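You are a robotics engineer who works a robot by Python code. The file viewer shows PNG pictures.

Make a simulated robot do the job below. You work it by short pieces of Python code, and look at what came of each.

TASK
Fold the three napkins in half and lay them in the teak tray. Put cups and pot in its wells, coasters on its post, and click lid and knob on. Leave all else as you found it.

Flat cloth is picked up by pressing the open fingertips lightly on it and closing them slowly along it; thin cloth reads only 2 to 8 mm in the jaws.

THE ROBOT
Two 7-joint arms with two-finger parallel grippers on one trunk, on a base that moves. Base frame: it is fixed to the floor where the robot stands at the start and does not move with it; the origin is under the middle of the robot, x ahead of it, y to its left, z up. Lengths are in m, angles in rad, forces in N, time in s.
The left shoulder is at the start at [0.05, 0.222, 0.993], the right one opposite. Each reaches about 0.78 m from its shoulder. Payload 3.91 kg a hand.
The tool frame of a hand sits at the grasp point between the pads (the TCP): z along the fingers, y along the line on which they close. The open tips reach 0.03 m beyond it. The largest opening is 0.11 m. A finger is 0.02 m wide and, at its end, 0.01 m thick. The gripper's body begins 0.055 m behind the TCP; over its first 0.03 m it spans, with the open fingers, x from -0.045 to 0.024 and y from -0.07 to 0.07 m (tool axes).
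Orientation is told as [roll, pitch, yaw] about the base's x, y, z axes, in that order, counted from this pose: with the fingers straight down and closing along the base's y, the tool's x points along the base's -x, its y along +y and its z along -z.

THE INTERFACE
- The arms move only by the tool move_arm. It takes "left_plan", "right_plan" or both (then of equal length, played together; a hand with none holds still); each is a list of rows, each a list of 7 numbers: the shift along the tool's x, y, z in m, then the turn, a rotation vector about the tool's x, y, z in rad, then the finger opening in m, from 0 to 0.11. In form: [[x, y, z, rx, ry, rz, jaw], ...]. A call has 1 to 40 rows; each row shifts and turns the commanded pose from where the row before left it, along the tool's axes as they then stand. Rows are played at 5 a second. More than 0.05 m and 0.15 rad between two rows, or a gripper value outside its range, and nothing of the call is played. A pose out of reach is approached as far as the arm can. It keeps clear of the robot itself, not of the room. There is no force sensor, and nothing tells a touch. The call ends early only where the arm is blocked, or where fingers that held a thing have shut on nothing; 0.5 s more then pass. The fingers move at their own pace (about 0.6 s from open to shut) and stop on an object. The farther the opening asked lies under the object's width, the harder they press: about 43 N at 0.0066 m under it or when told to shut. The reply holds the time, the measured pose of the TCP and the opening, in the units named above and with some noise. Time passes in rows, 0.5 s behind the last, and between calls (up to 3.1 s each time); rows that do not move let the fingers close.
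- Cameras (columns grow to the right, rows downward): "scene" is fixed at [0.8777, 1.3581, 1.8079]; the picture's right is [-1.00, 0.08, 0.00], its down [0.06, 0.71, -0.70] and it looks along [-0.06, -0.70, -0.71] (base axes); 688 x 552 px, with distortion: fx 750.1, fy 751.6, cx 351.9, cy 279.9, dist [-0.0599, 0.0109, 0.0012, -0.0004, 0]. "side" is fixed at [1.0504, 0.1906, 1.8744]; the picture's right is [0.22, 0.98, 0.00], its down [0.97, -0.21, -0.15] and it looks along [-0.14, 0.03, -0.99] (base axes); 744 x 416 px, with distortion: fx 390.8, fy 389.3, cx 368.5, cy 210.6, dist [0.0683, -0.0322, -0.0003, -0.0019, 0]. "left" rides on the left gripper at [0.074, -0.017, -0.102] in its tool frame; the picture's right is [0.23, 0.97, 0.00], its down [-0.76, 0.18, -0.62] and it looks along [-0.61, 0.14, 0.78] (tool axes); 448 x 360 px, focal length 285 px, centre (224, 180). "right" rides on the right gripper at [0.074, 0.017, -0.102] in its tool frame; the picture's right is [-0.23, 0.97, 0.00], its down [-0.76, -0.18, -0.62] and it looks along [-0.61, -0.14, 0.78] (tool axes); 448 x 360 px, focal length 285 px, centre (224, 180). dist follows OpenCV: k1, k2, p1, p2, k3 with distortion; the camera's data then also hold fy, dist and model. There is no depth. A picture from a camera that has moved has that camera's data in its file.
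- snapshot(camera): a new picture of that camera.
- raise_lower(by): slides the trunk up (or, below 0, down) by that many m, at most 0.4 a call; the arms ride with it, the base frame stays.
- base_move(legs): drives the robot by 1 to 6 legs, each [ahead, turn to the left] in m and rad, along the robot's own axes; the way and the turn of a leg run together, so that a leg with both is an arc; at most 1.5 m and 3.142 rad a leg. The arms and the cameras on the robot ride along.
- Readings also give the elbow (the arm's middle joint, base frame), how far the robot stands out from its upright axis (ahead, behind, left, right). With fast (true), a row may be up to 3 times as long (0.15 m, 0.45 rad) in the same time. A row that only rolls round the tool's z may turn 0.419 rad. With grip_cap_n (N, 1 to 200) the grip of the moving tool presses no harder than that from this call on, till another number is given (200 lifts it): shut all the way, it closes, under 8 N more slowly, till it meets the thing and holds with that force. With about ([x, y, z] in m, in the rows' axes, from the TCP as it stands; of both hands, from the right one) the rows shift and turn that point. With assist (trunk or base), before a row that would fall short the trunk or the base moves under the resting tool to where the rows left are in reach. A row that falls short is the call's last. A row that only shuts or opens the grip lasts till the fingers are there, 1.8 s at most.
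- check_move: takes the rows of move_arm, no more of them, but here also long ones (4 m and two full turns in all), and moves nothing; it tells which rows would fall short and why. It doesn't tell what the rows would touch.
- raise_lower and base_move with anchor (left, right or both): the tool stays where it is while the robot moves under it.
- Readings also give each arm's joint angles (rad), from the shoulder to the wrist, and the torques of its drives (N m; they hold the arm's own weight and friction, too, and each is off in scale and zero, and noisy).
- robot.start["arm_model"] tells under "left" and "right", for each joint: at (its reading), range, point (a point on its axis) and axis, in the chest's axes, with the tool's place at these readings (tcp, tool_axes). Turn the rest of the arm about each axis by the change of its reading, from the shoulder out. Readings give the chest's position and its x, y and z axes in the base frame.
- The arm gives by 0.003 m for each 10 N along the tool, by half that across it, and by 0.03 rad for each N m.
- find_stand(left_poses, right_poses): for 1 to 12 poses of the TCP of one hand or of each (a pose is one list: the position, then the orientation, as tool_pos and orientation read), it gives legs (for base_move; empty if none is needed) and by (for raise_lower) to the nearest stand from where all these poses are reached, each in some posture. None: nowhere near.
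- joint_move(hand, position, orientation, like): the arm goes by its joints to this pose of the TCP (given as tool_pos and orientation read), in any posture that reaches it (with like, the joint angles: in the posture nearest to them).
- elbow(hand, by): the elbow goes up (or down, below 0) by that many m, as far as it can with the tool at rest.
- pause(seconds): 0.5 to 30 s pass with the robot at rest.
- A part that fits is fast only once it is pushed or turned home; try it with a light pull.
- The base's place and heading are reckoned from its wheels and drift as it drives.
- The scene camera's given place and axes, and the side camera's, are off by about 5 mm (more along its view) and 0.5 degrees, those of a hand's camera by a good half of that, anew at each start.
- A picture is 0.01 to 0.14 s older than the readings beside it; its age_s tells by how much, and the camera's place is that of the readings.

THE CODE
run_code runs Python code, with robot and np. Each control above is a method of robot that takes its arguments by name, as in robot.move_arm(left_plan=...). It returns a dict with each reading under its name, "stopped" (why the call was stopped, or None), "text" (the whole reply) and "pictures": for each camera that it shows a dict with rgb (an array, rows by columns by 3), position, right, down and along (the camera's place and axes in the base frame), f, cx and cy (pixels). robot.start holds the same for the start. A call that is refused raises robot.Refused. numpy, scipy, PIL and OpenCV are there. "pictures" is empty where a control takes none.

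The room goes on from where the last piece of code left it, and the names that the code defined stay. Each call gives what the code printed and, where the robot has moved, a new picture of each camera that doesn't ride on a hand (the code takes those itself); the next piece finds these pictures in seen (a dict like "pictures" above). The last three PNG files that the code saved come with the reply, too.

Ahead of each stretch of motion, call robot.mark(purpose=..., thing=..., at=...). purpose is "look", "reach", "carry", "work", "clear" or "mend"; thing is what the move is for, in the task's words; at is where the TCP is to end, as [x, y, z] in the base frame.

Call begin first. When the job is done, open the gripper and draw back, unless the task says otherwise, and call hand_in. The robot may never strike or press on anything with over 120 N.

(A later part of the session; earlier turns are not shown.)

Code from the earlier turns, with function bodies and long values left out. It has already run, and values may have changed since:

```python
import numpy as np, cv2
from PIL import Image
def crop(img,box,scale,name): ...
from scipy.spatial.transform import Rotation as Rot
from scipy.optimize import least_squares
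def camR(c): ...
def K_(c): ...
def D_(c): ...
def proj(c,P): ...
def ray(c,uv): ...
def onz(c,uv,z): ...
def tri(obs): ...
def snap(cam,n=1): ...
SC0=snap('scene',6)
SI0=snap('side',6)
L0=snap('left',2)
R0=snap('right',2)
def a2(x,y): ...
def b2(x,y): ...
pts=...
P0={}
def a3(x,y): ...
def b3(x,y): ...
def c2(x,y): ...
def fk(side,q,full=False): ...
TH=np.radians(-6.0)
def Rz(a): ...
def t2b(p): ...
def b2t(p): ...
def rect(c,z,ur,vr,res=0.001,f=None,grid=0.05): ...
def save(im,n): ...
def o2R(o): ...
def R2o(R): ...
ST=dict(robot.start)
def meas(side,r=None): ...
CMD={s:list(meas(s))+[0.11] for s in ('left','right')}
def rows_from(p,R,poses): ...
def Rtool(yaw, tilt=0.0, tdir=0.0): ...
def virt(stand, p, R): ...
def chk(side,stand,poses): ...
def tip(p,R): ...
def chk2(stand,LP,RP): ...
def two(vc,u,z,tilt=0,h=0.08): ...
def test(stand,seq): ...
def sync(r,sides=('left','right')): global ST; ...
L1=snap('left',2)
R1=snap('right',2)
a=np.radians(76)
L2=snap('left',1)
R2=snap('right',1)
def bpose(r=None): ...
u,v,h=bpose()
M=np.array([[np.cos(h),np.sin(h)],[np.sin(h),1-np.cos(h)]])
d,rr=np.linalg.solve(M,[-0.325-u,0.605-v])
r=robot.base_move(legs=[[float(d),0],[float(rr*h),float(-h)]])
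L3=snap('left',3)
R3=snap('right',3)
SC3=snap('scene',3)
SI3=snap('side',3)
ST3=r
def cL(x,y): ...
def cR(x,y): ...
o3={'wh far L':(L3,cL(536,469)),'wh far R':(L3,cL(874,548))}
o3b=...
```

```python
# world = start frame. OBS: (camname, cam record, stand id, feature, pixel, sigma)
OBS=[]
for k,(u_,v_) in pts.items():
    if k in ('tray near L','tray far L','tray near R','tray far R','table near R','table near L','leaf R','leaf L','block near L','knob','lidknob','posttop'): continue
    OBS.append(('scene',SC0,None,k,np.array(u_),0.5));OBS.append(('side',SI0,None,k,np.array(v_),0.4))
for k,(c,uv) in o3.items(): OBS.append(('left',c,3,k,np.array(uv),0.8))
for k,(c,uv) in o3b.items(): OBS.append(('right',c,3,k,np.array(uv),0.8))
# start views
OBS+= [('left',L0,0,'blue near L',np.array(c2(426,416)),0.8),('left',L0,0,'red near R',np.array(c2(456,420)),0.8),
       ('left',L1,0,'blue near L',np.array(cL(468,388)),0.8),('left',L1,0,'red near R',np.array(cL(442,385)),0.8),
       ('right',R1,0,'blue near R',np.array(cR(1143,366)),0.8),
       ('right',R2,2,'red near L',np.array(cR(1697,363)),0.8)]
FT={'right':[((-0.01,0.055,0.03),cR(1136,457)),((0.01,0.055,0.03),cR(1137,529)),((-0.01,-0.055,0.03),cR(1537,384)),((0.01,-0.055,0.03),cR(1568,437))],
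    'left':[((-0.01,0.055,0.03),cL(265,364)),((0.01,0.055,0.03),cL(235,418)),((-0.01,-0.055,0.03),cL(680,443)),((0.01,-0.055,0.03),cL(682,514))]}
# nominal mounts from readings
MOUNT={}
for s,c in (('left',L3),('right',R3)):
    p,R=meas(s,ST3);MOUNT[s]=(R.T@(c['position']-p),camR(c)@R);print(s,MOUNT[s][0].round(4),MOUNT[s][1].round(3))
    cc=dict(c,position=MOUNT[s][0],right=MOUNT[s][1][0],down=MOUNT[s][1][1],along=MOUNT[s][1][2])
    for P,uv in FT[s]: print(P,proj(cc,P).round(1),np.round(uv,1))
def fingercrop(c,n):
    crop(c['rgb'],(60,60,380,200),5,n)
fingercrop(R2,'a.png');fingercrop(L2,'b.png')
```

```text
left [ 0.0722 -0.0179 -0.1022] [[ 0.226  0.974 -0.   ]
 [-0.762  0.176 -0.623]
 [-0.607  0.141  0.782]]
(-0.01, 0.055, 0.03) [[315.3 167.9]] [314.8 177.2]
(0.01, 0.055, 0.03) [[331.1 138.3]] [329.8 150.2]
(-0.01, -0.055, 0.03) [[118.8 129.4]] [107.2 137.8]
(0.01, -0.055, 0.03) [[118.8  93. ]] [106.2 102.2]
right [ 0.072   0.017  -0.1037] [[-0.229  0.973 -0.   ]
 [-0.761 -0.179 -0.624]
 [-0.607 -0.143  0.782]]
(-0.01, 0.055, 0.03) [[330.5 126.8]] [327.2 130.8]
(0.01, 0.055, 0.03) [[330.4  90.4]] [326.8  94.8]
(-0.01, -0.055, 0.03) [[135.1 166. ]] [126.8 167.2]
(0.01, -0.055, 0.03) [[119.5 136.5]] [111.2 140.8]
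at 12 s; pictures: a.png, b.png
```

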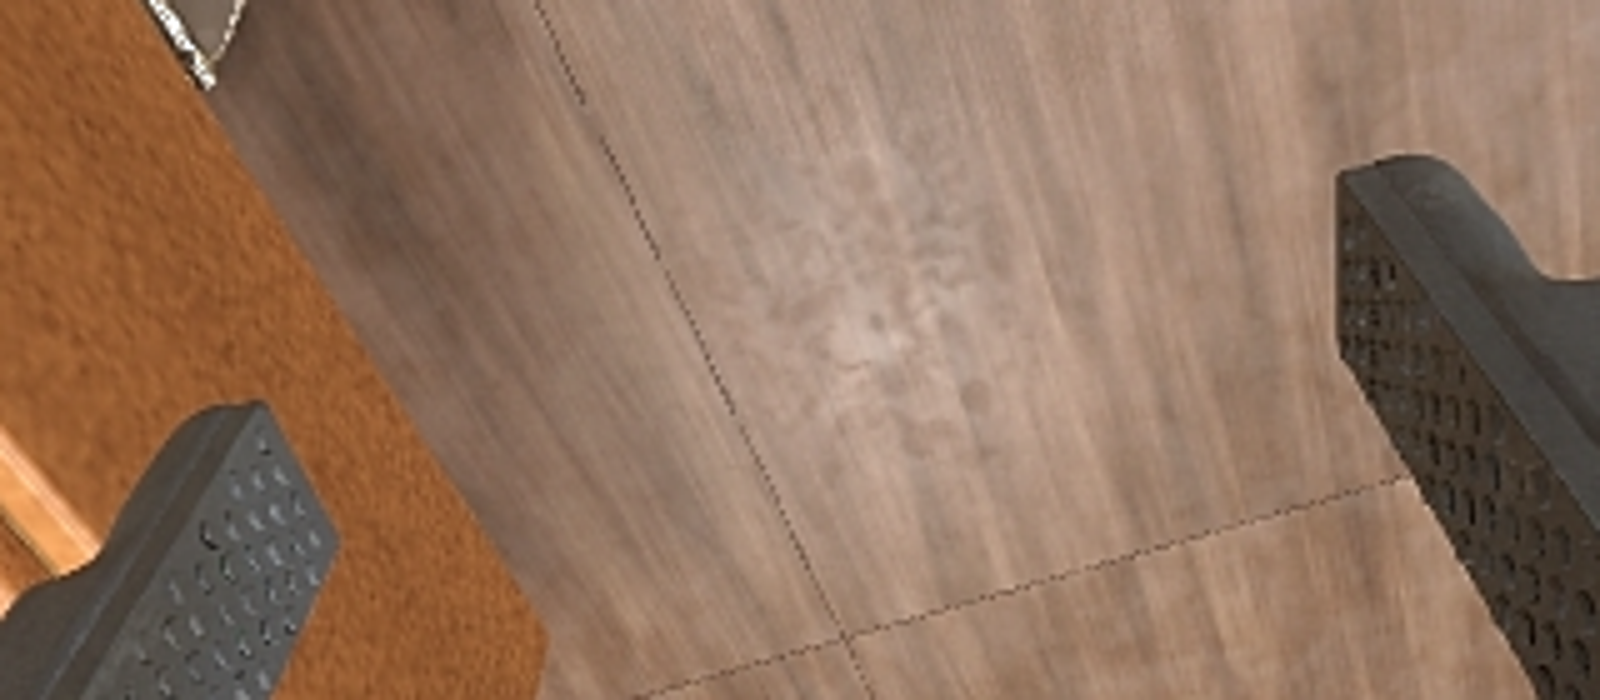

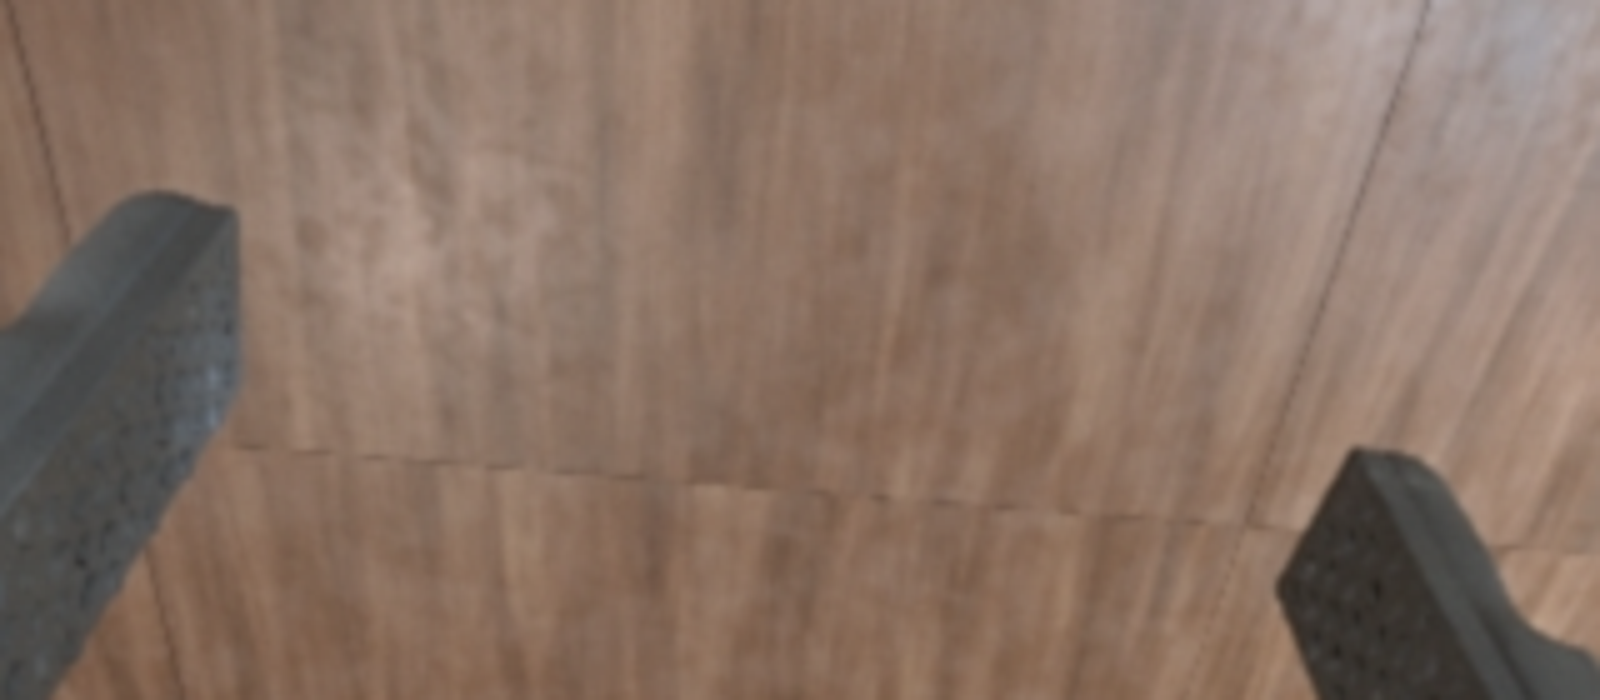

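```python
def f5(x,y): return (60+(x+.5)/5-.5,60+(y+.5)/5-.5)
FT={'right':[((-1,1),f5(1338,352)),((1,1),f5(1337,176)),((-1,-1),f5(341,545)),((1,-1),f5(264,400))],
    'left':[((-1,1),f5(1277,586)),((1,1),f5(1354,448)),((-1,-1),f5(243,385)),((1,-1),f5(237,208))]}
FT={s:[(a,0.11,b) for a,b in v] for s,v in FT.items()}
CAL={k:np.zeros(6) for k in ('scene','side','left','right')};DR={0:np.zeros(3)};PT=dict(P0);FG=np.zeros(3)
STC={0:np.zeros(2),2:np.array([0.1436,0.113]),3:np.array([0.3638,0.6135])}
def corr(name,c,stand=None,cal=None,dr=None):
    cal=CAL[name] if cal is None else cal
    R=camR(c);p=np.array(c['position'],float)+R.T@cal[:3];R=Rot.from_rotvec(cal[3:]).as_matrix().T@R
    if stand is not None:
        d=DR[stand] if dr is None else dr;M=Rz(d[2]);o=np.r_[STC[stand],0]
        p=M@(p-o)+o+np.r_[d[:2],0];R=R@M.T
    return dict(c,position=p,right=R[0],down=R[1],along=R[2])
def mountcam(s):
    c=L3 if s=='left' else R3
    return dict(c,position=MOUNT[s][0],right=MOUNT[s][1][0],down=MOUNT[s][1][1],along=MOUNT[s][1][2])
PLANES={'nap':[k for k in P0 if k.split()[0] in('blue','red','wh')],'well':['w1','w2','w3','w4','wellpot'],'cup':['cup1','cup2','cup3','cup4'],'co':['coaster1','coaster2']}
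EXTRA=[]
def BA(verbose=True):
    global FG,PLZ
    names=sorted({o[3] for o in OBS});stands=sorted({o[2] for o in OBS if o[2] not in (None,0)})
    pl=list(PLANES)
    x0=np.r_[np.concatenate([CAL[k] for k in CAL]),np.concatenate([DR.get(s,np.zeros(3)) for s in stands]),FG,[np.mean([PT[k][2] for k in PLANES[p] if k in PT]) for p in pl],np.concatenate([PT[k] for k in names])]
    groups={}
    for i,o in enumerate(OBS): groups.setdefault((o[0],id(o[1]),o[2]),[]).append(i)
    def un(x):
        cal={k:x[6*i:6*i+6] for i,k in enumerate(CAL)};n=24
        dr={s:x[n+3*i:n+3*i+3] for i,s in enumerate(stands)};dr[0]=np.zeros(3);n+=3*len(stands)
        fg=x[n:n+3];n+=3;pz=dict(zip(pl,x[n:n+len(pl)]));n+=len(pl)
        return cal,dr,fg,pz,{k:x[n+3*i:n+3*i+3] for i,k in enumerate(names)}
    def res(x,det=False):
        cal,dr,fg,pz,pt=un(x);out=[];D={}
        for (nm,_,st),idx in groups.items():
            c=corr(nm,OBS[idx[0]][1],st,cal[nm],dr.get(st))
            uv=proj(c,[pt[OBS[i][3]] for i in idx])
            for i,q in zip(idx,uv): out.append((q-OBS[i][4])/OBS[i][5]);D[i]=q-OBS[i][4]
        for s in FT:
            c=corr(s,mountcam(s),None,cal[s])
            e=proj(c,[(a[0]*(0.01+fg[0]),a[1]*(w/2+fg[1]),0.03+fg[2]) for a,w,b in FT[s]])-np.array([b for a,w,b in FT[s]]);out.append(e.ravel()/0.5);D[s]=e
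        for k in cal: out.append(cal[k]/(np.r_[.005,.005,.01,[.009]*3] if k in('scene','side') else np.r_[.003,.003,.005,[.005]*3]))
        for s in stands: out.append(dr[s]/[.03,.03,.04])
        out.append(fg/[.001,.001,.001])
        for p in pl: out.append([(pt[k][2]-pz[p])/0.0003 for k in PLANES[p] if k in pt])
        for f in EXTRA: out.append(np.atleast_1d(f(cal,dr,fg,pz,pt)))
        return D if det else np.concatenate(out)
    sol=least_squares(res,x0,x_scale=0.003,loss='soft_l1',f_scale=2.0,max_nfev=30)
    cal,dr,fg,pz,pt=un(sol.x);CAL.update(cal);DR.update(dr);FG=fg;PT.update(pt);PLZ=pz
    if verbose:
        C=np.sqrt(np.diag(np.linalg.inv(sol.jac.T@sol.jac)));sc,sd,sf,sp,spt=un(C)
        print('cost',sol.cost)
        for k in cal: print(k,(cal[k][:3]*1000).round(1),np.degrees(cal[k][3:]).round(2),'+-',(sc[k][:3]*1000).round(1))
        for s in stands: print('stand',s,(dr[s][:2]*1000).round(1),np.degrees(dr[s][2]).round(2),'+-',(sd[s]*1000).round(1))
        print('fg',fg.round(4),'planes',{k:(round(v,4),round(sp[k],4)) for k,v in pz.items()})
        D=res(sol.x,True)
        for i,e in D.items():
            if isinstance(i,str): print(i,e.round(1).tolist())
            elif np.abs(e).max()>2*OBS[i][5]: print(OBS[i][0],OBS[i][2],OBS[i][3],e.round(1))
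BA()
for k in PT: print(k,b2t(PT[k]).round(4))
```

```text
cost 15.574381721408976
scene [3.1 3.5 1.3] [-0.06  0.11  0.21] +- [4.6 4.  6.3]
side [-0.6  0.3  8.3] [-0.33 -0.28 -0.02] +- [3.8 4.3 4.4]
left [ 1.9 -5.1  4.4] [-0.08  0.3  -0.13] +- [0.6 0.8 2.1]
right [ 3.  -1.5  0.3] [-0.    0.   -0.33] +- [0.7 0.9 2.2]
stand 2 [-6.7  6.7] 0.66 +- [12.6 16.7 29.8]
stand 3 [-9.1 11. ] 0.46 +- [2.5 3.2 5.1]
fg [-0.0004  0.0008 -0.0007] planes {'nap': (np.float64(0.7421), np.float64(0.0028)), 'well': (np.float64(0.7691), np.float64(0.0027)), 'cup': (np.float64(0.8192), np.float64(0.0029)), 'co': (np.float64(0.761), np.float64(0.003))}
right [[0.0, -0.3], [0.0, 0.0], [0.0, -0.2], [0.0, 0.5]]
left [[-0.2, 0.2], [0.2, -0.7], [-0.2, 0.2], [0.2, 0.1]]
blue near R [0.0073 0.0253 0.7421]
blue near L [0.0117 0.2741 0.742 ]
blue far R [0.259  0.0181 0.742 ]
blue far L [0.2623 0.2659 0.7421]
red near R [0.0074 0.296  0.7421]
red near L [0.0116 0.5431 0.7421]
red far R [0.2577 0.2889 0.742 ]
red far L [0.2623 0.5366 0.7421]
wh near R [0.0067 0.5648 0.7421]
wh near L [0.0114 0.8131 0.7421]
wh far R [0.259  0.5571 0.7421]
wh far L [0.2628 0.8062 0.7421]
coaster1 [0.3337 0.1592 0.761 ]
coaster2 [0.3338 0.237  0.761 ]
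cup1 [0.4342 0.0432 0.8192]
cup2 [0.4345 0.1099 0.8192]
cup3 [0.4342 0.1754 0.8192]
cup4 [0.4335 0.2414 0.8192]
pot [0.3668 0.0392 0.7972]
lidknob [0.3113 0.0524 0.7784]
knob [0.3215 0.1038 0.7786]
posttop [0.4184 0.3436 0.8289]
wellpot [0.3269 0.3367 0.7692]
w1 [0.3356 0.4118 0.7691]
w2 [0.3352 0.4815 0.7691]
w3 [0.4216 0.4114 0.7691]
w4 [0.4217 0.4816 0.7691]
block near L [0.2921 0.5314 0.784 ]
tray near L [0.2837 0.822  0.7862]
tray far L [0.4686 0.8234 0.7861]
tray near R [0.2852 0.297  0.7805]
tray far R [0.4726 0.2949 0.7787]
table near R [-0.     -0.      0.7539]
table near L [-2.000e-04  8.459e-01  7.584e-01]
leaf R [-0.025   0.0199  0.7322]
leaf L [-0.0247  0.8253  0.7373]
at 12 s; pictures: none, as the robot has not moved
```

```python
sc=corr('scene',SC0);si=corr('side',SI0)
print('knee hub',tri([(sc,a3(521,729)),(si,b3(608,212))]),tri([(sc,a3(608,923)),(si,b3(850,162))]))
print(onz(si,[b3(790,229),b3(860,213),b3(535,277),b3(620,258)],0.43).round(3).tolist())
l0=corr('left',L0,0);r0=corr('right',R0,0);l1=corr('left',L1,0);r1=corr('right',R1,0)
P,e=tri([(l0,c2(188,128)),(r0,c2(1490-896,230)),(l1,cL(680,620)),(r1,cR(1218,527))]);print('leaf bottom',b2t(P),e)
for k in ('tray near L','tray far L','tray near R','tray far R','table near R','table near L','leaf R','leaf L','block near L','knob','lidknob','posttop'):
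    P,e=tri([(sc,pts[k][0]),(si,pts[k][1])]);PT[k]=P;print(k,b2t(P).round(4),e)
for z in (0.42,0.44,0.46): print('knee front now',b2t(onz(sc,[(486,522)],z)[0]).round(3))
```

```text
knee hub (array([ 0.14703582, -0.08009206,  0.43635678]), [array([ 0.1, -0.1]), array([0. , 0.1])]) (array([0.14382547, 0.15803841, 0.43502851]), [array([ 0.1, -0.1]), array([0. , 0.1])])
[[0.196, 0.087, 0.43], [0.194, 0.157, 0.43], [0.194, -0.162, 0.43], [0.191, -0.079, 0.43]]
leaf bottom [-0.02934256  0.00842582  0.47779732] [array([-2.5,  1.2]), array([-0.7,  0. ]), array([1.7, 1. ]), array([ 0.6, -2. ])]
tray near L [0.2844 0.8174 0.7694] [array([-1.3,  0.2]), array([-0.3, -0.6])]
tray far L [0.4707 0.8185 0.7709] [array([-0.3,  0. ]), array([-0.1, -0.2])]
tray near R [0.2849 0.2896 0.7659] [array([ 0.2, -0.1]), array([0.1, 0.2])]
tray far R [0.4735 0.2877 0.7659] [array([ 0.3, -0. ]), array([0.1, 0.2])]
table near R [-0.0038 -0.0107  0.7355] [array([-0.1,  0.1]), array([-0. , -0.1])]
table near L [-0.0023  0.842   0.7382] [array([-1.1,  0.4]), array([-0.2, -0.6])]
leaf R [-0.029   0.0093  0.7134] [array([-0.2,  0.1]), array([-0.1, -0.1])]
leaf L [-0.0271  0.8213  0.7167] [array([-0.3,  0.1]), array([-0. , -0.2])]
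block near L [0.2923 0.5252 0.769 ] [array([-0.1,  0. ]), array([-0. , -0.1])]
knob [0.3211 0.0951 0.7642] [array([ 0.1, -0. ]), array([0. , 0.1])]
lidknob [0.3107 0.0432 0.7638] [array([ 0., -0.]), array([0., 0.])]
posttop [0.4188 0.3368 0.8163] [array([-0.1,  0. ]), array([-0. , -0.1])]
knee front now [-0.148  0.684  0.42 ]
knee front now [-0.144  0.694  0.44 ]
knee front now [-0.14   0.704  0.46 ]
at 12 s; pictures: none, as the robot has not moved
```

```python
r=robot.base_move(legs=[[0.085,0.0]]);sync(r);print(r['text']);print(bpose())
L4=snap('left',3);R4=snap('right',3);SC4=snap('scene',3);SI4=snap('side',3);ST4=r
STC[4]=np.array(r['robot x, y, heading'][:2]);DR[4]=DR[3].copy()
Image.fromarray(np.hstack([L4['rgb'][::-1,::-1],R4['rgb'][::-1,::-1]])).resize((1792,720),Image.BICUBIC).save('c.png')
```

```text
time: 13.3
left_tool_pos: [0.9182, 0.7907, 1.0588]
left_orientation: [0.002, 0.004, -0.099]
left_gripper_width: 0.11
left_joint angles: [2.098, 0.806, -1.812, 1.649, 1.943, -1.691, 0.82]
left_joint torques: [10.8, -2.24, 5.44, -2.06, -0.04, 0.01, 0.04]
left_elbow: [0.731, 1.006, 1.208]
right_tool_pos: [0.8274, 0.4719, 1.0125]
right_orientation: [0.0, 0.0, -0.1]
right_gripper_width: 0.11
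right_joint angles: [1.789, 0.583, -1.485, 1.885, -1.332, 1.707, -1.817]
right_joint torques: [12.02, 0.62, 4.41, -1.63, -0.03, 0.12, -0.07]
right_elbow: [0.713, 0.21, 1.159]
trunk travel left (down, up): [-0.343, 0.14]
robot x, y, heading: [0.4511, 0.6079, -0.098]
stands out: [0.5, 0.29, 0.49, 0.43]
chest position: [0.4479, 0.6081, 1.101]
chest axes: [[0.9951, -0.0985, -0.0003], [0.0985, 0.9951, 0.0], [0.0003, 0.0, 1.0]]
(np.float64(-0.2387501273235863), np.float64(0.5945005523151102), np.float64(0.006719755119659776))
at 13 s; pictures: scene, side, c.png
```

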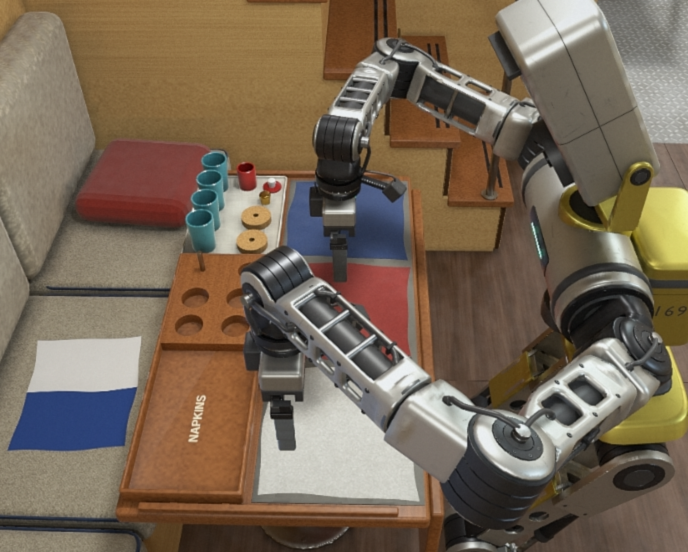

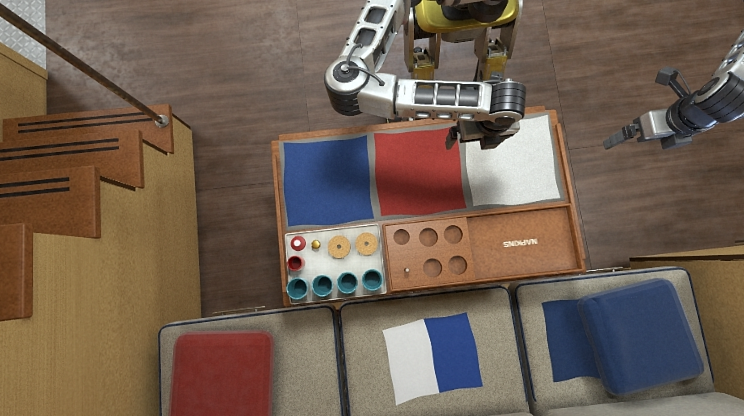

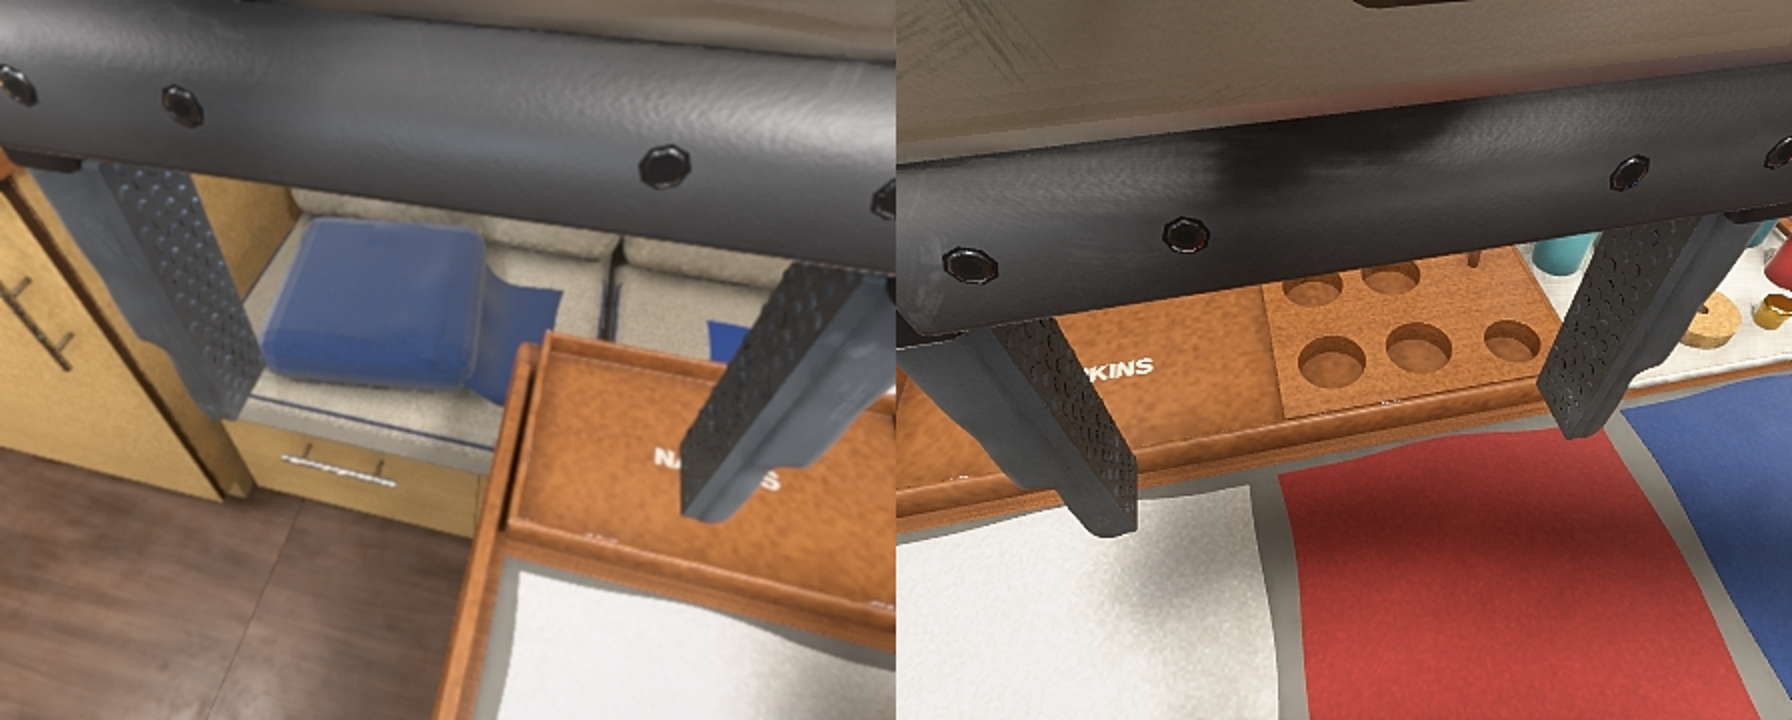

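```python
def subpix(c,uv,win=4):
    g=c['rgb'].astype(np.float32)
    x,y=int(round(uv[0])),int(round(uv[1]))
    pa=g[max(0,y-win):y+win+1,max(0,x-win):x+win+1].reshape(-1,3);w=np.linalg.svd(pa-pa.mean(0),full_matrices=False)[2][0]
    q=cv2.cornerSubPix(np.ascontiguousarray((g@w).astype(np.float32)),np.array([[uv]],np.float32),(win,win),(-1,-1),(3,40,0.01))[0,0]
    return q.astype(float)
new=[('left',L4,'wh far L',cL(520,571)),('right',R4,'wh far R',cR(1249,485)),('right',R4,'red far L',cR(1278,476)),('right',R4,'blue far L',cR(1621,410)),
('right',R4,'w2',cR(1331,362)),('right',R4,'w1',cR(1419,348)),('right',R4,'wellpot',cR(1512,341))]
for nm,c,k,uv in new: OBS.append((nm,c,4,k,np.array(uv),0.8))
EXTRA[:]=[lambda cal,dr,fg,pz,pt:(dr[4]-dr[3]-np.array([0.008*0.0,0.085*dr[3][2],0]))/[0.002,0.001,0.002]]
BA()
import matplotlib; matplotlib.use('Agg'); import matplotlib.pyplot as plt
c=corr('right',R3,3);im=rect(c,PLZ['nap'],(-0.01,0.29),(0.26,0.58),0.00025,grid=None).astype(float)
red=im[...,0]-im[...,1]
fig,ax=plt.subplots(3,1,figsize=(12,10))
def edge(prof):
    hi=np.median(prof[-25:]);lo=np.median(prof[:8]);return np.sum(1-np.clip((prof-lo)/(hi-lo),0,1))
ys=np.arange(130,1100,4);xs=[]
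for y in ys:
    row=red[y-2:y+2].mean(0);i=100+np.argmax(row[100:260]>45);xs.append(i-20+edge(row[i-20:i+45]))
ax[0].plot(0.29-ys*0.00025,0.58-np.array(xs)*0.00025);ax[0].grid()
X=np.arange(190,900,4);Y=[]
for x in X:
    col=red[:,x-2:x+2].mean(1);i=70+np.argmax(col[70:200]>70);Y.append(i)
ax[1].plot(0.58-X*0.00025,0.29-np.array(Y)*0.00025);ax[1].grid()
ax[2].imshow(im.astype(np.uint8));plt.savefig('a.png')
```

```text
cost 16.422712317211328
scene [3.  3.6 1.9] [-0.05  0.12  0.19] +- [4.5 3.9 6. ]
side [-0.5  0.1  8.5] [-0.33 -0.29 -0.03] +- [3.8 4.3 4.2]
left [ 1.9 -5.1  4.4] [-0.08  0.3  -0.13] +- [0.6 0.8 2.1]
right [ 3.  -1.5  0.3] [-0.02  0.   -0.32] +- [0.7 0.8 2.2]
stand 2 [-6.8  6.6] 0.66 +- [12.6 16.7 29.8]
stand 3 [-9.5 10.5] 0.52 +- [2.4 3.  4.8]
stand 4 [-9.4 11.3] 0.55 +- [2.6 2.9 4.8]
fg [-0.0004  0.0008 -0.0007] planes {'nap': (np.float64(0.7422), np.float64(0.0027)), 'well': (np.float64(0.7691), np.float64(0.0027)), 'cup': (np.float64(0.8192), np.float64(0.0029)), 'co': (np.float64(0.7611), np.float64(0.003))}
right [[0.0, -0.3], [0.0, 0.0], [0.0, -0.2], [-0.0, 0.5]]
left [[-0.2, 0.2], [0.1, -0.7], [-0.2, 0.2], [0.2, 0.1]]
Traceback (most recent call last):
  File "code18", line 13, in <module>
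    import matplotlib; matplotlib.use('Agg'); import matplotlib.pyplot as plt
    ^^^^^^^^^^^^^^^^^
ModuleNotFoundError: No module named 'matplotlib'
at 13 s; pictures: none, as the robot has not moved
```

```python
c=corr('right',R3,3);im=rect(c,PLZ['nap'],(-0.01,0.29),(0.26,0.58),0.00025,grid=None)
e1=cv2.resize(im[:,120:220],(500,1200),interpolation=cv2.INTER_CUBIC)
e2=cv2.resize(np.ascontiguousarray(np.transpose(im[60:160,40:1240],(1,0,2))),(500,1200),interpolation=cv2.INTER_CUBIC)
e3=cv2.resize(im[:,1100:1200],(500,1200),interpolation=cv2.INTER_CUBIC)
save(np.hstack([e1,e2,e3]),'a.png')
```

```text
at 13 s; pictures: a.png
```

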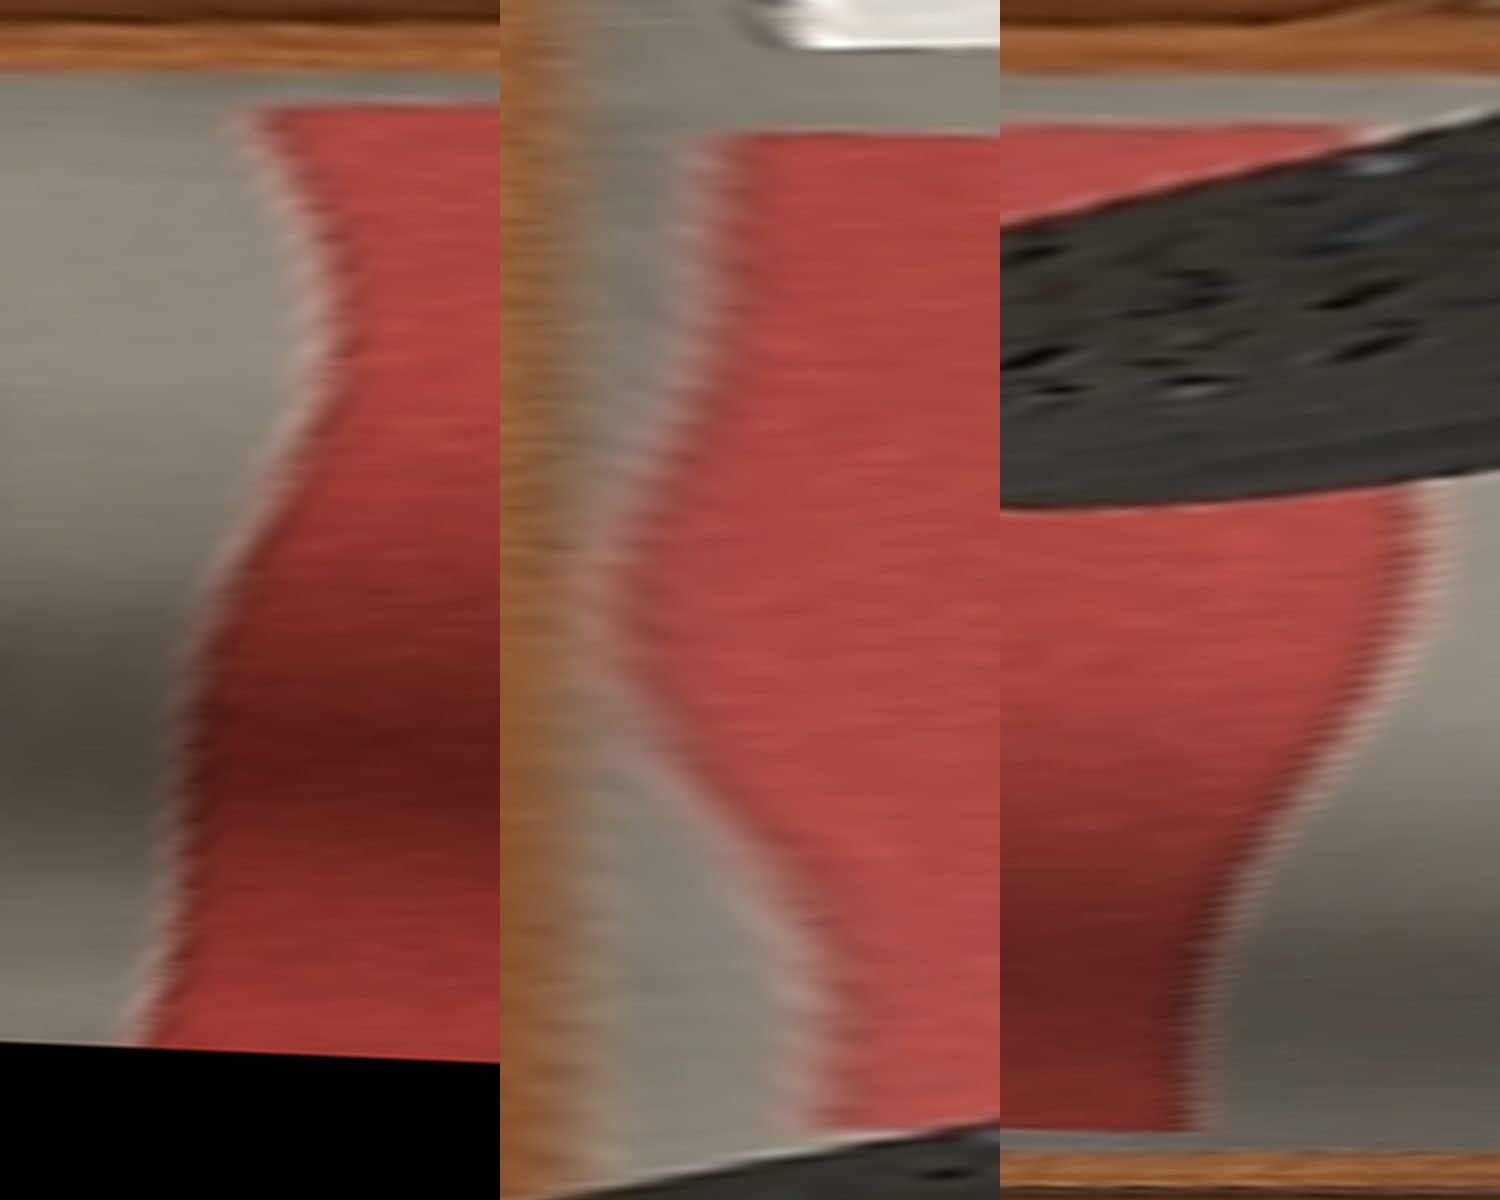

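```python
from scipy.spatial.transform import Slerp
from scipy.ndimage import gaussian_filter1d
STAND=4
def w2o(p,R=None):
    d=DR[STAND];M=Rz(d[2]);o=np.r_[STC[STAND],0]
    q=M.T@(t2b(p)-o-np.r_[d[:2],0])+o
    return q if R is None else (q,M.T@Rz(TH)@R)
def o2w(q,R=None):
    d=DR[STAND];M=Rz(d[2]);o=np.r_[STC[STAND],0]
    p=b2t(M@(np.array(q)-o)+o+np.r_[d[:2],0])
    return p if R is None else (p,Rz(TH).T@M@R)
def plan(W,v=0.04,w=0.12,blend=0.5,ease=True,nmin=1):
    # W: {side:[(p,R,jaw),...]} in table frame, equal lengths. returns poses per side in odom frame
    K={s:[tuple(CMD[s])]+[w2o(p,R)+(j,) for p,R,j in W[s]] for s in W}
    n=len(next(iter(K.values())))
    c=[max(1e-3,max(max(np.linalg.norm(K[s][i+1][0]-K[s][i][0])/v,Rot.from_matrix(K[s][i][1].T@K[s][i+1][1]).magnitude()/w,abs(K[s][i+1][2]-K[s][i][2])/0.03) for s in K)) for i in range(n-1)]
    S=np.r_[0,np.cumsum(c)];T=S[-1]
    N=max(nmin,int(np.ceil(T))+(1 if ease and T>1.5 else 0))
    st=np.ones(N)
    if ease and N>=3: st[0]=st[-1]=0.5
    ss=np.cumsum(st)/st.sum()*T
    dense=np.linspace(0,T,400);out={}
    for s in K:
        Pp=np.array([k[0] for k in K[s]]);Pd=np.stack([np.interp(dense,S,Pp[:,i]) for i in range(3)],1)
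        if blend>0 and n>2:
            ext=np.vstack([2*Pd[0]-Pd[:0:-1],Pd,2*Pd[-1]-Pd[-2::-1]]);Pd=gaussian_filter1d(ext,min(blend/T*399,100),axis=0)[399:799]
        sl=Slerp(S,Rot.from_matrix([k[1] for k in K[s]]));js=np.interp(ss,S,[k[2] for k in K[s]])
        out[s]=[(np.array([np.interp(x,dense,Pd[:,i]) for i in range(3)]),sl(min(x,T)).as_matrix(),float(j)) for x,j in zip(ss,js)]
        out[s][-1]=K[s][-1]
    return out
def torows(PL): return {s+'_plan':rows_from(CMD[s][0],CMD[s][1],PL[s]) for s in PL}
def check(PL): return robot.check_move(**torows(PL))['text']
def report(r,sides):
    for s in sides:
        p,R=meas(s,r);pw,Rw=o2w(p,R)
        print(s,'at',pw.round(4),'err mm',((pw-o2w(CMD[s][0]))*1000).round(1),'rot',np.degrees(Rot.from_matrix(R@CMD[s][1].T).as_rotvec()).round(2),'jaw',r[s+'_gripper_width'],'q',r[s+'_joint angles'],'tq',r[s+'_joint torques'])
    print('t',r['time'],'chest',r['chest position'],'stopped',r['stopped'])
def run(PL,quiet=False,**kw):
    global ST,LAST
    r=robot.move_arm(**torows(PL),**kw);ST=r;LAST=r
    for s in PL: CMD[s]=[PL[s][-1][0].copy(),PL[s][-1][1].copy(),PL[s][-1][2]]
    if not quiet or r['stopped']: report(r,PL.keys())
    if r['stopped']: print(r['text']);raise RuntimeError('stopped')
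    return r
def go(W,v=0.04,w=0.12,blend=0.5,ease=True,nmin=1,quiet=False,**kw):
    PL=plan(W,v,w,blend,ease,nmin);t=check(PL)
    if 'every row is in reach' not in t: raise RuntimeError(t)
    return run(PL,quiet,**kw)
def TIP(u,v,z,R,j): return (np.array([u,v,z])-R[:,2]*0.03,R,j)
def both(seq,h=0.09):
    # seq of (u,vc,ztip,tilt,jaw)
    return {'left':[TIP(u,vc+h,z,Rtool(-90,t),j) for u,vc,z,t,j in seq],'right':[TIP(u,vc-h,z,Rtool(-90,t),j) for u,vc,z,t,j in seq]}
def mark(purpose,thing,p): robot.mark(purpose=purpose,thing=thing,at=[float(x) for x in w2o(np.array(p,float))])
def hands(n=2,name='c.png'):
    L=snap('left',n);R=snap('right',n)
    Image.fromarray(np.hstack([L['rgb'][::-1,::-1],R['rgb'][::-1,::-1]])).resize((1792,720),Image.BICUBIC).save(name);return L,R
ZN=0.742
full=both([(0.138,0.682,0.85,0,0.06),(0.138,0.682,ZN,0,0.06),(0.138,0.682,0.9,0,0),(0.455,0.668,0.90,40,0),(0.33,0.668,0.755,25,0)])
print(check({s:[w2o(p,R)+(j,) for p,R,j in full[s]] for s in full}))
mark('reach','white napkin',[0.138,0.592,ZN+0.03])
r=go(both([(0.138,0.682,0.85,0,0.06)]))
L5,R5=hands()
```

```text
every row is in reach
left at [0.1376 0.7714 0.8794] err mm [-0.4 -0.6 -0.6] rot [ 0.11 -0.01 -0.16] jaw 0.059 q [1.733, 0.773, -1.874, 2.004, 1.597, -1.353, -0.379] tq [9.88, -0.1, 5.52, -0.26, -0.02, -0.04, 0.04]
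right at [0.138  0.5924 0.8794] err mm [-0.   0.4 -0.6] rot [0.02 0.17 0.07] jaw 0.059 q [1.607, 0.328, -1.716, 1.787, -1.56, 1.433, -0.101] tq [13.21, 0.61, 4.76, -0.26, 0.03, 0.19, -0.12]
t 16.9 chest [0.4481, 0.6081, 1.1009] stopped None
at 17 s; pictures: scene, side, c.png
```

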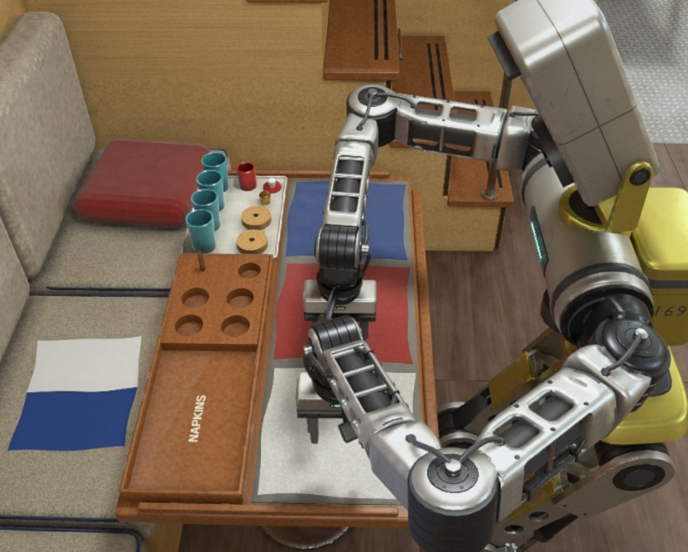

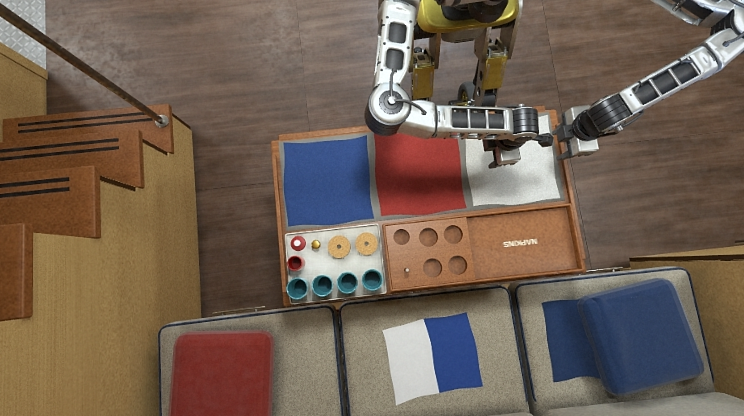

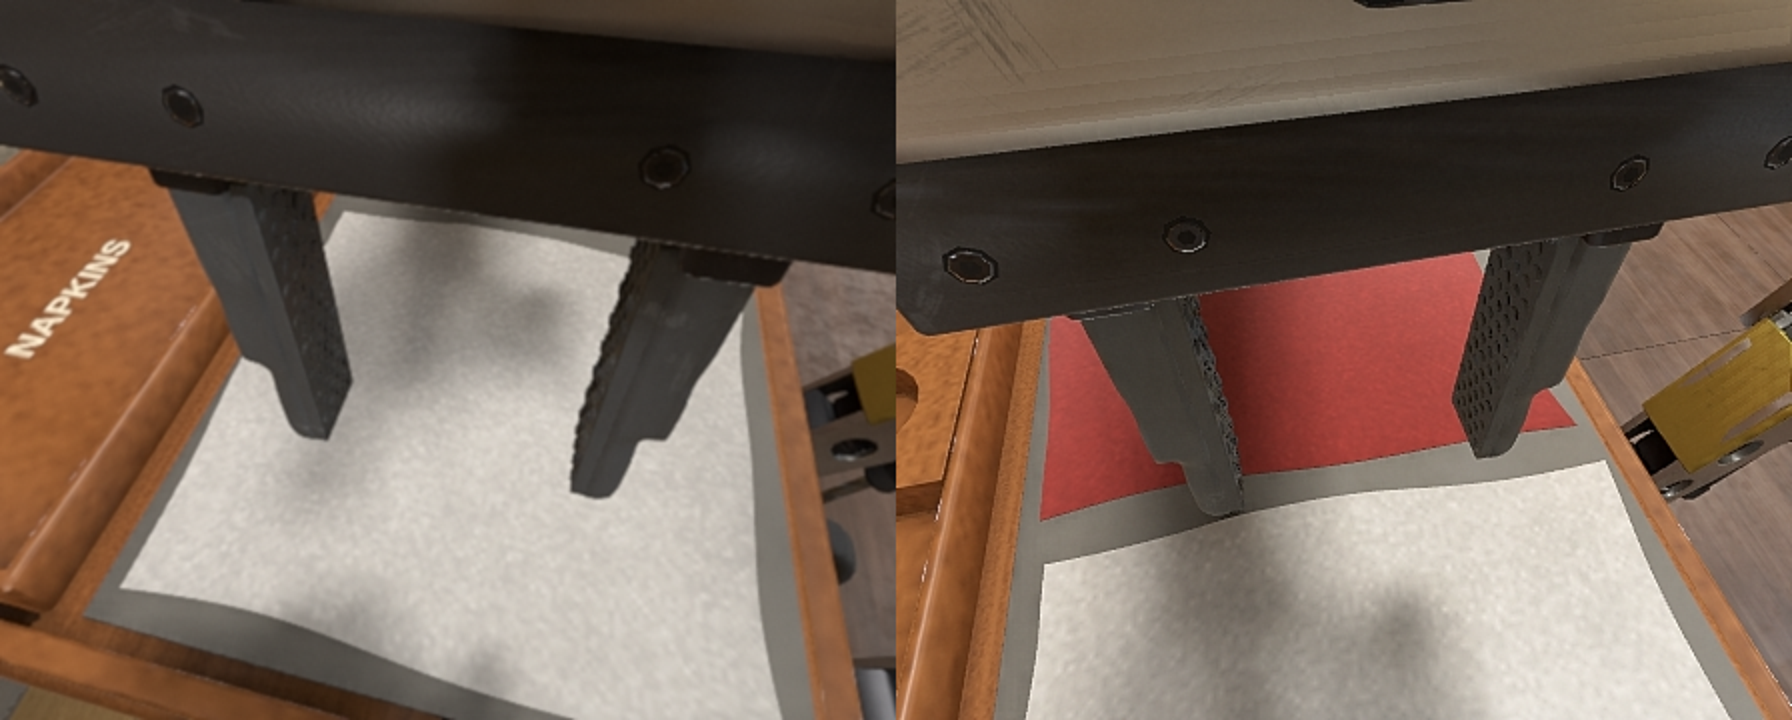

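```python
new=[('left',L5,'wh far L',cL(120,588)),('left',L5,'wh far R',cL(343,211)),
('right',R5,'wh far R',cR(1044,564)),('right',R5,'wh near R',cR(1606,461)),('right',R5,'red far L',cR(1040,521)),('right',R5,'red near L',cR(1576,425))]
for nm,c,k,uv in new:
    q=subpix(c,uv);print(k,np.round(uv,1),q.round(1),proj(corr(nm,c,4),PT[k]).round(1));OBS.append((nm,c,4,k,(q+np.array(uv))/2,0.8))
FT['left']+=[((-1,1),0.059,cL(352,381)),((1,1),0.059,cL(328,439)),((1,-1),0.059,cL(570,490))]
FT['right']+=[((-1,-1),0.059,cR(1452,403)),((1,-1),0.059,cR(1474,457)),((1,1),0.059,cR(1244,511))]
BA()
for k in PLANES['nap']: print(k,b2t(PT[k]).round(4))
```

```text
wh far L [387.2  65.2] [387.9  65.6] [[381.6  66.3]]
wh far R [275.8 253.8] [275.3 254. ] [[273.2 254.5]]
wh far R [373.2  77.2] [373.3  77.2] [[369.2  81. ]]
wh near R [ 92.2 128.8] [ 93.  129.5] [[ 92.4 132. ]]
red far L [375.2  98.8] [375.2  98.8] [[371.  102.9]]
red near L [107.2 146.8] [106.9 146.7] [[107.8 149.8]]
cost 38.859161432469044
scene [3.2 3.3 2.7] [-0.07  0.03  0.22] +- [4.4 3.4 4.6]
side [-0.2  1.4  9.3] [-0.36 -0.25 -0.06] +- [3.7 4.2 3.5]
left [ 2.1 -6.4  5.5] [-0.51  0.26 -0.21] +- [0.4 0.8 1.1]
right [ 2.3 -2.1  1.3] [-0.35  0.24 -0.17] +- [0.5 0.8 1.1]
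stand 2 [-4.4  6.1] 0.53 +- [12.5 16.6 29.7]
stand 3 [-10.6   8.3] 0.69 +- [2.1 2.3 4.7]
stand 4 [-10.5   9.1] 0.73 +- [2.2 2.  4.6]
fg [-0.0006  0.0004 -0.0009] planes {'nap': (np.float64(0.7427), np.float64(0.0016)), 'well': (np.float64(0.7698), np.float64(0.0017)), 'cup': (np.float64(0.8199), np.float64(0.0021)), 'co': (np.float64(0.7618), np.float64(0.0021))}
right [[-0.1, -1.4], [0.0, -0.5], [-0.2, -0.9], [-0.1, 0.4], [0.8, 1.6], [-0.5, -0.4], [0.1, 2.0]]
left [[-0.2, 0.2], [0.0, -0.0], [-0.5, 0.2], [-0.1, 0.7], [-0.2, -0.2], [0.2, -0.5], [0.9, -0.5]]
blue near R [0.0099 0.0265 0.7427]
blue near L [0.0141 0.2748 0.7426]
blue far R [0.2611 0.0192 0.7426]
blue far L [0.2642 0.2666 0.7426]
red near R [0.0097 0.2966 0.7427]
red near L [0.0132 0.5437 0.7427]
red far R [0.2596 0.2896 0.7426]
red far L [0.2642 0.5371 0.7426]
wh near R [0.0087 0.5649 0.7427]
wh near L [0.0133 0.8129 0.7427]
wh far R [0.2608 0.5574 0.7427]
wh far L [0.2642 0.806  0.7426]
at 17 s; pictures: none, as the robot has not moved
```

```python
def jac(side,q):
    P,Rt=fk(side,q);J=np.zeros((6,7))
    for i in range(7):
        d=np.array(q,float);d[i]+=1e-5;P2,R2=fk(side,d);J[:3,i]=(P2-P)/1e-5;J[3:,i]=Rot.from_matrix(R2@Rt.T).as_rotvec()/1e-5
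    return J
def seqrun(list_of_W,**kw):
    # several stretches with their own speeds in one call
    keep={s:list(CMD[s]) for s in CMD};PL={}
    for W,o in list_of_W:
        p=plan(W,**o)
        for s in p: PL.setdefault(s,[]).extend(p[s]);CMD[s]=list(p[s][-1])
    for s in keep: CMD[s]=keep[s]
    t=check(PL)
    if 'every row is in reach' not in t: raise RuntimeError(t)
    return run(PL,**kw)
r=seqrun([(both([(0.139,0.682,0.752,0,0.06)]),{}),(both([(0.139,0.682,0.7405,0,0.06)]),dict(v=0.004,ease=False))])
L6,R6=hands()
```

```text
left at [0.1396 0.7716 0.7732] err mm [ 0.6 -0.4  2.7] rot [ 0.1  -0.13  0.13] jaw 0.059 q [1.531, 0.703, -1.997, 1.88, 1.393, -1.154, -0.367] tq [8.35, -1.13, 4.13, 0.31, 0.05, 0.16, 0.01]
right at [0.139  0.5921 0.7732] err mm [0.  0.1 2.7] rot [ 0.11 -0.01  0.24] jaw 0.0587 q [1.428, 0.279, -1.859, 1.672, -1.747, 1.262, -0.117] tq [10.23, -0.3, 3.05, -0.57, -0.16, -0.15, -0.11]
t 18.6 chest [0.4472, 0.608, 1.1009] stopped None
at 19 s; pictures: scene, side, c.png
```

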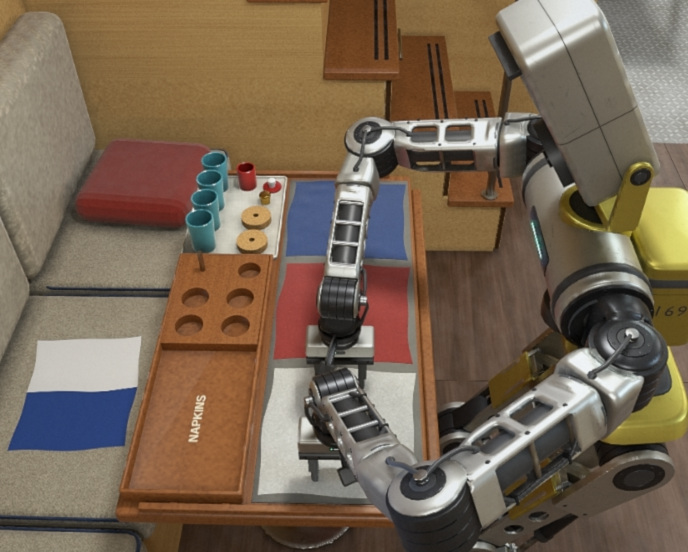

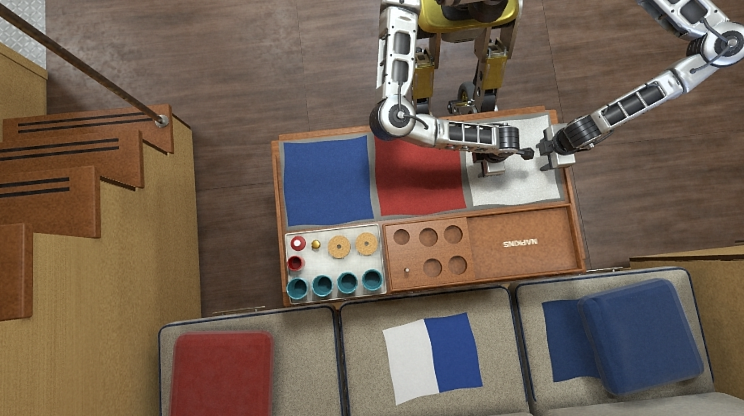

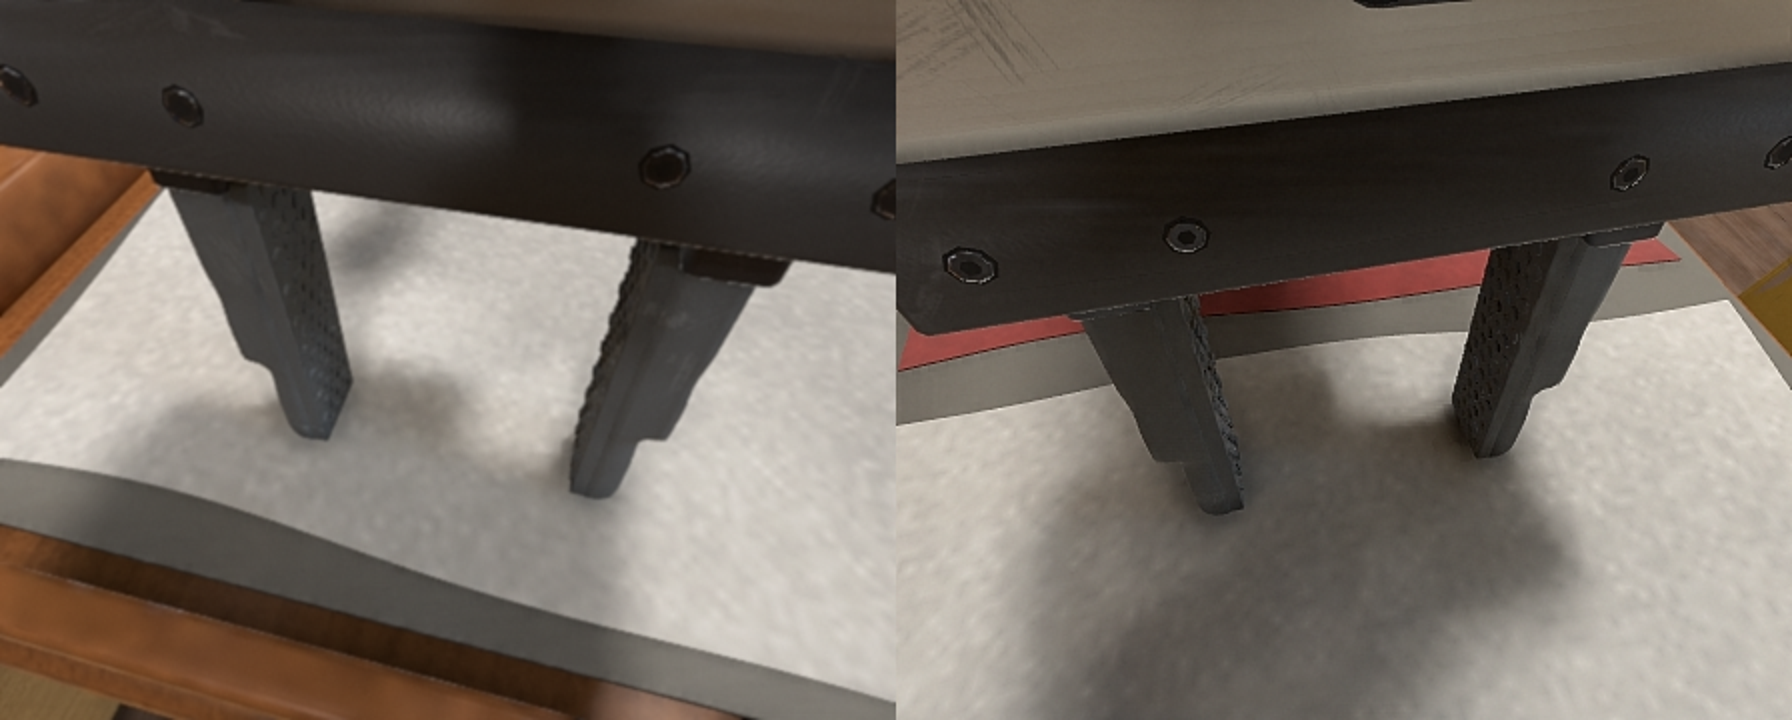

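```python
def jaws(sides,vals,**kw):
    return run({s:[(CMD[s][0].copy(),CMD[s][1].copy(),float(j)) for j in vals] for s in sides},**kw)
mark('work','white napkin',[0.139,0.592,0.773])
r=jaws(('left','right'),[0.054,0.048,0.042,0.036,0.030,0.024,0.018,0.012,0.0])
L7,R7=hands()
```

```text
left at [0.1397 0.7712 0.7732] err mm [ 0.7 -0.8  2.7] rot [ 0.28 -0.03  0.01] jaw 0.0486 q [1.532, 0.702, -1.995, 1.88, 1.395, -1.159, -0.367] tq [9.57, -0.4, 4.67, -0.11, -0.04, 0.06, -0.05]
right at [0.1386 0.5924 0.7735] err mm [-0.4  0.4  3. ] rot [0.   0.   0.24] jaw 0.0464 q [1.429, 0.279, -1.859, 1.676, -1.747, 1.264, -0.113] tq [12.09, 0.77, 4.22, 0.27, -0.1, 0.05, -0.06]
t 20.1 chest [0.4478, 0.608, 1.1004] stopped stopped in row 2 (left hand): the held thing left the tool; the commanded pose is now the measured one
time: 20.1
left_tool_pos: [0.8581, 0.7298, 0.7732]
left_orientation: [0.0, 0.005, -1.688]
left_gripper_width: 0.0486
left_joint angles: [1.532, 0.702, -1.995, 1.88, 1.395, -1.159, -0.367]
left_joint torques: [9.57, -0.4, 4.67, -0.11, -0.04, 0.06, -0.05]
left_elbow: [0.775, 0.978, 1.083]
right_tool_pos: [0.836, 0.5524, 0.7735]
right_orientation: [0.0, 0.0, -1.684]
right_gripper_width: 0.0464
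right_joint angles: [1.429, 0.279, -1.859, 1.676, -1.747, 1.264, -0.113]
right_joint torques: [12.09, 0.77, 4.22, 0.27, -0.1, 0.05, -0.06]
right_elbow: [0.756, 0.29, 1.054]
left joints allow a turn about the tool's z of: [2.618, -3.316]
right joints allow a turn about the tool's z of: [3.142, -2.793]
trunk travel left (down, up): [-0.343, 0.14]
robot x, y, heading: [0.4516, 0.6078, -0.098]
stands out: [0.45, 0.29, 0.47, 0.35]
chest position: [0.4478, 0.608, 1.1004]
chest axes: [[0.9951, -0.0985, 0.0004], [0.0985, 0.9951, 0.0001], [-0.0004, -0.0001, 1.0]]
stopped in row 2 (left hand): the held thing left the tool; the commanded pose is now the measured one
Traceback (most recent call last):
  File "code23", line 5, in <module>
    r=jaws(('left','right'),[0.054,0.048,0.042,0.036,0.030,0.024,0.018,0.012,0.0])
  File "code23", line 3, in jaws
    return run({s:[(CMD[s][0].copy(),CMD[s][1].copy(),float(j)) for j in vals] for s in sides},**kw)
  File "code20", line 44, in run
    if r['stopped']: print(r['text']);raise RuntimeError('stopped')
                                      ^^^^^^^^^^^^^^^^^^^^^^^^^^^^^
RuntimeError: stopped
at 20 s; pictures: scene, side
```

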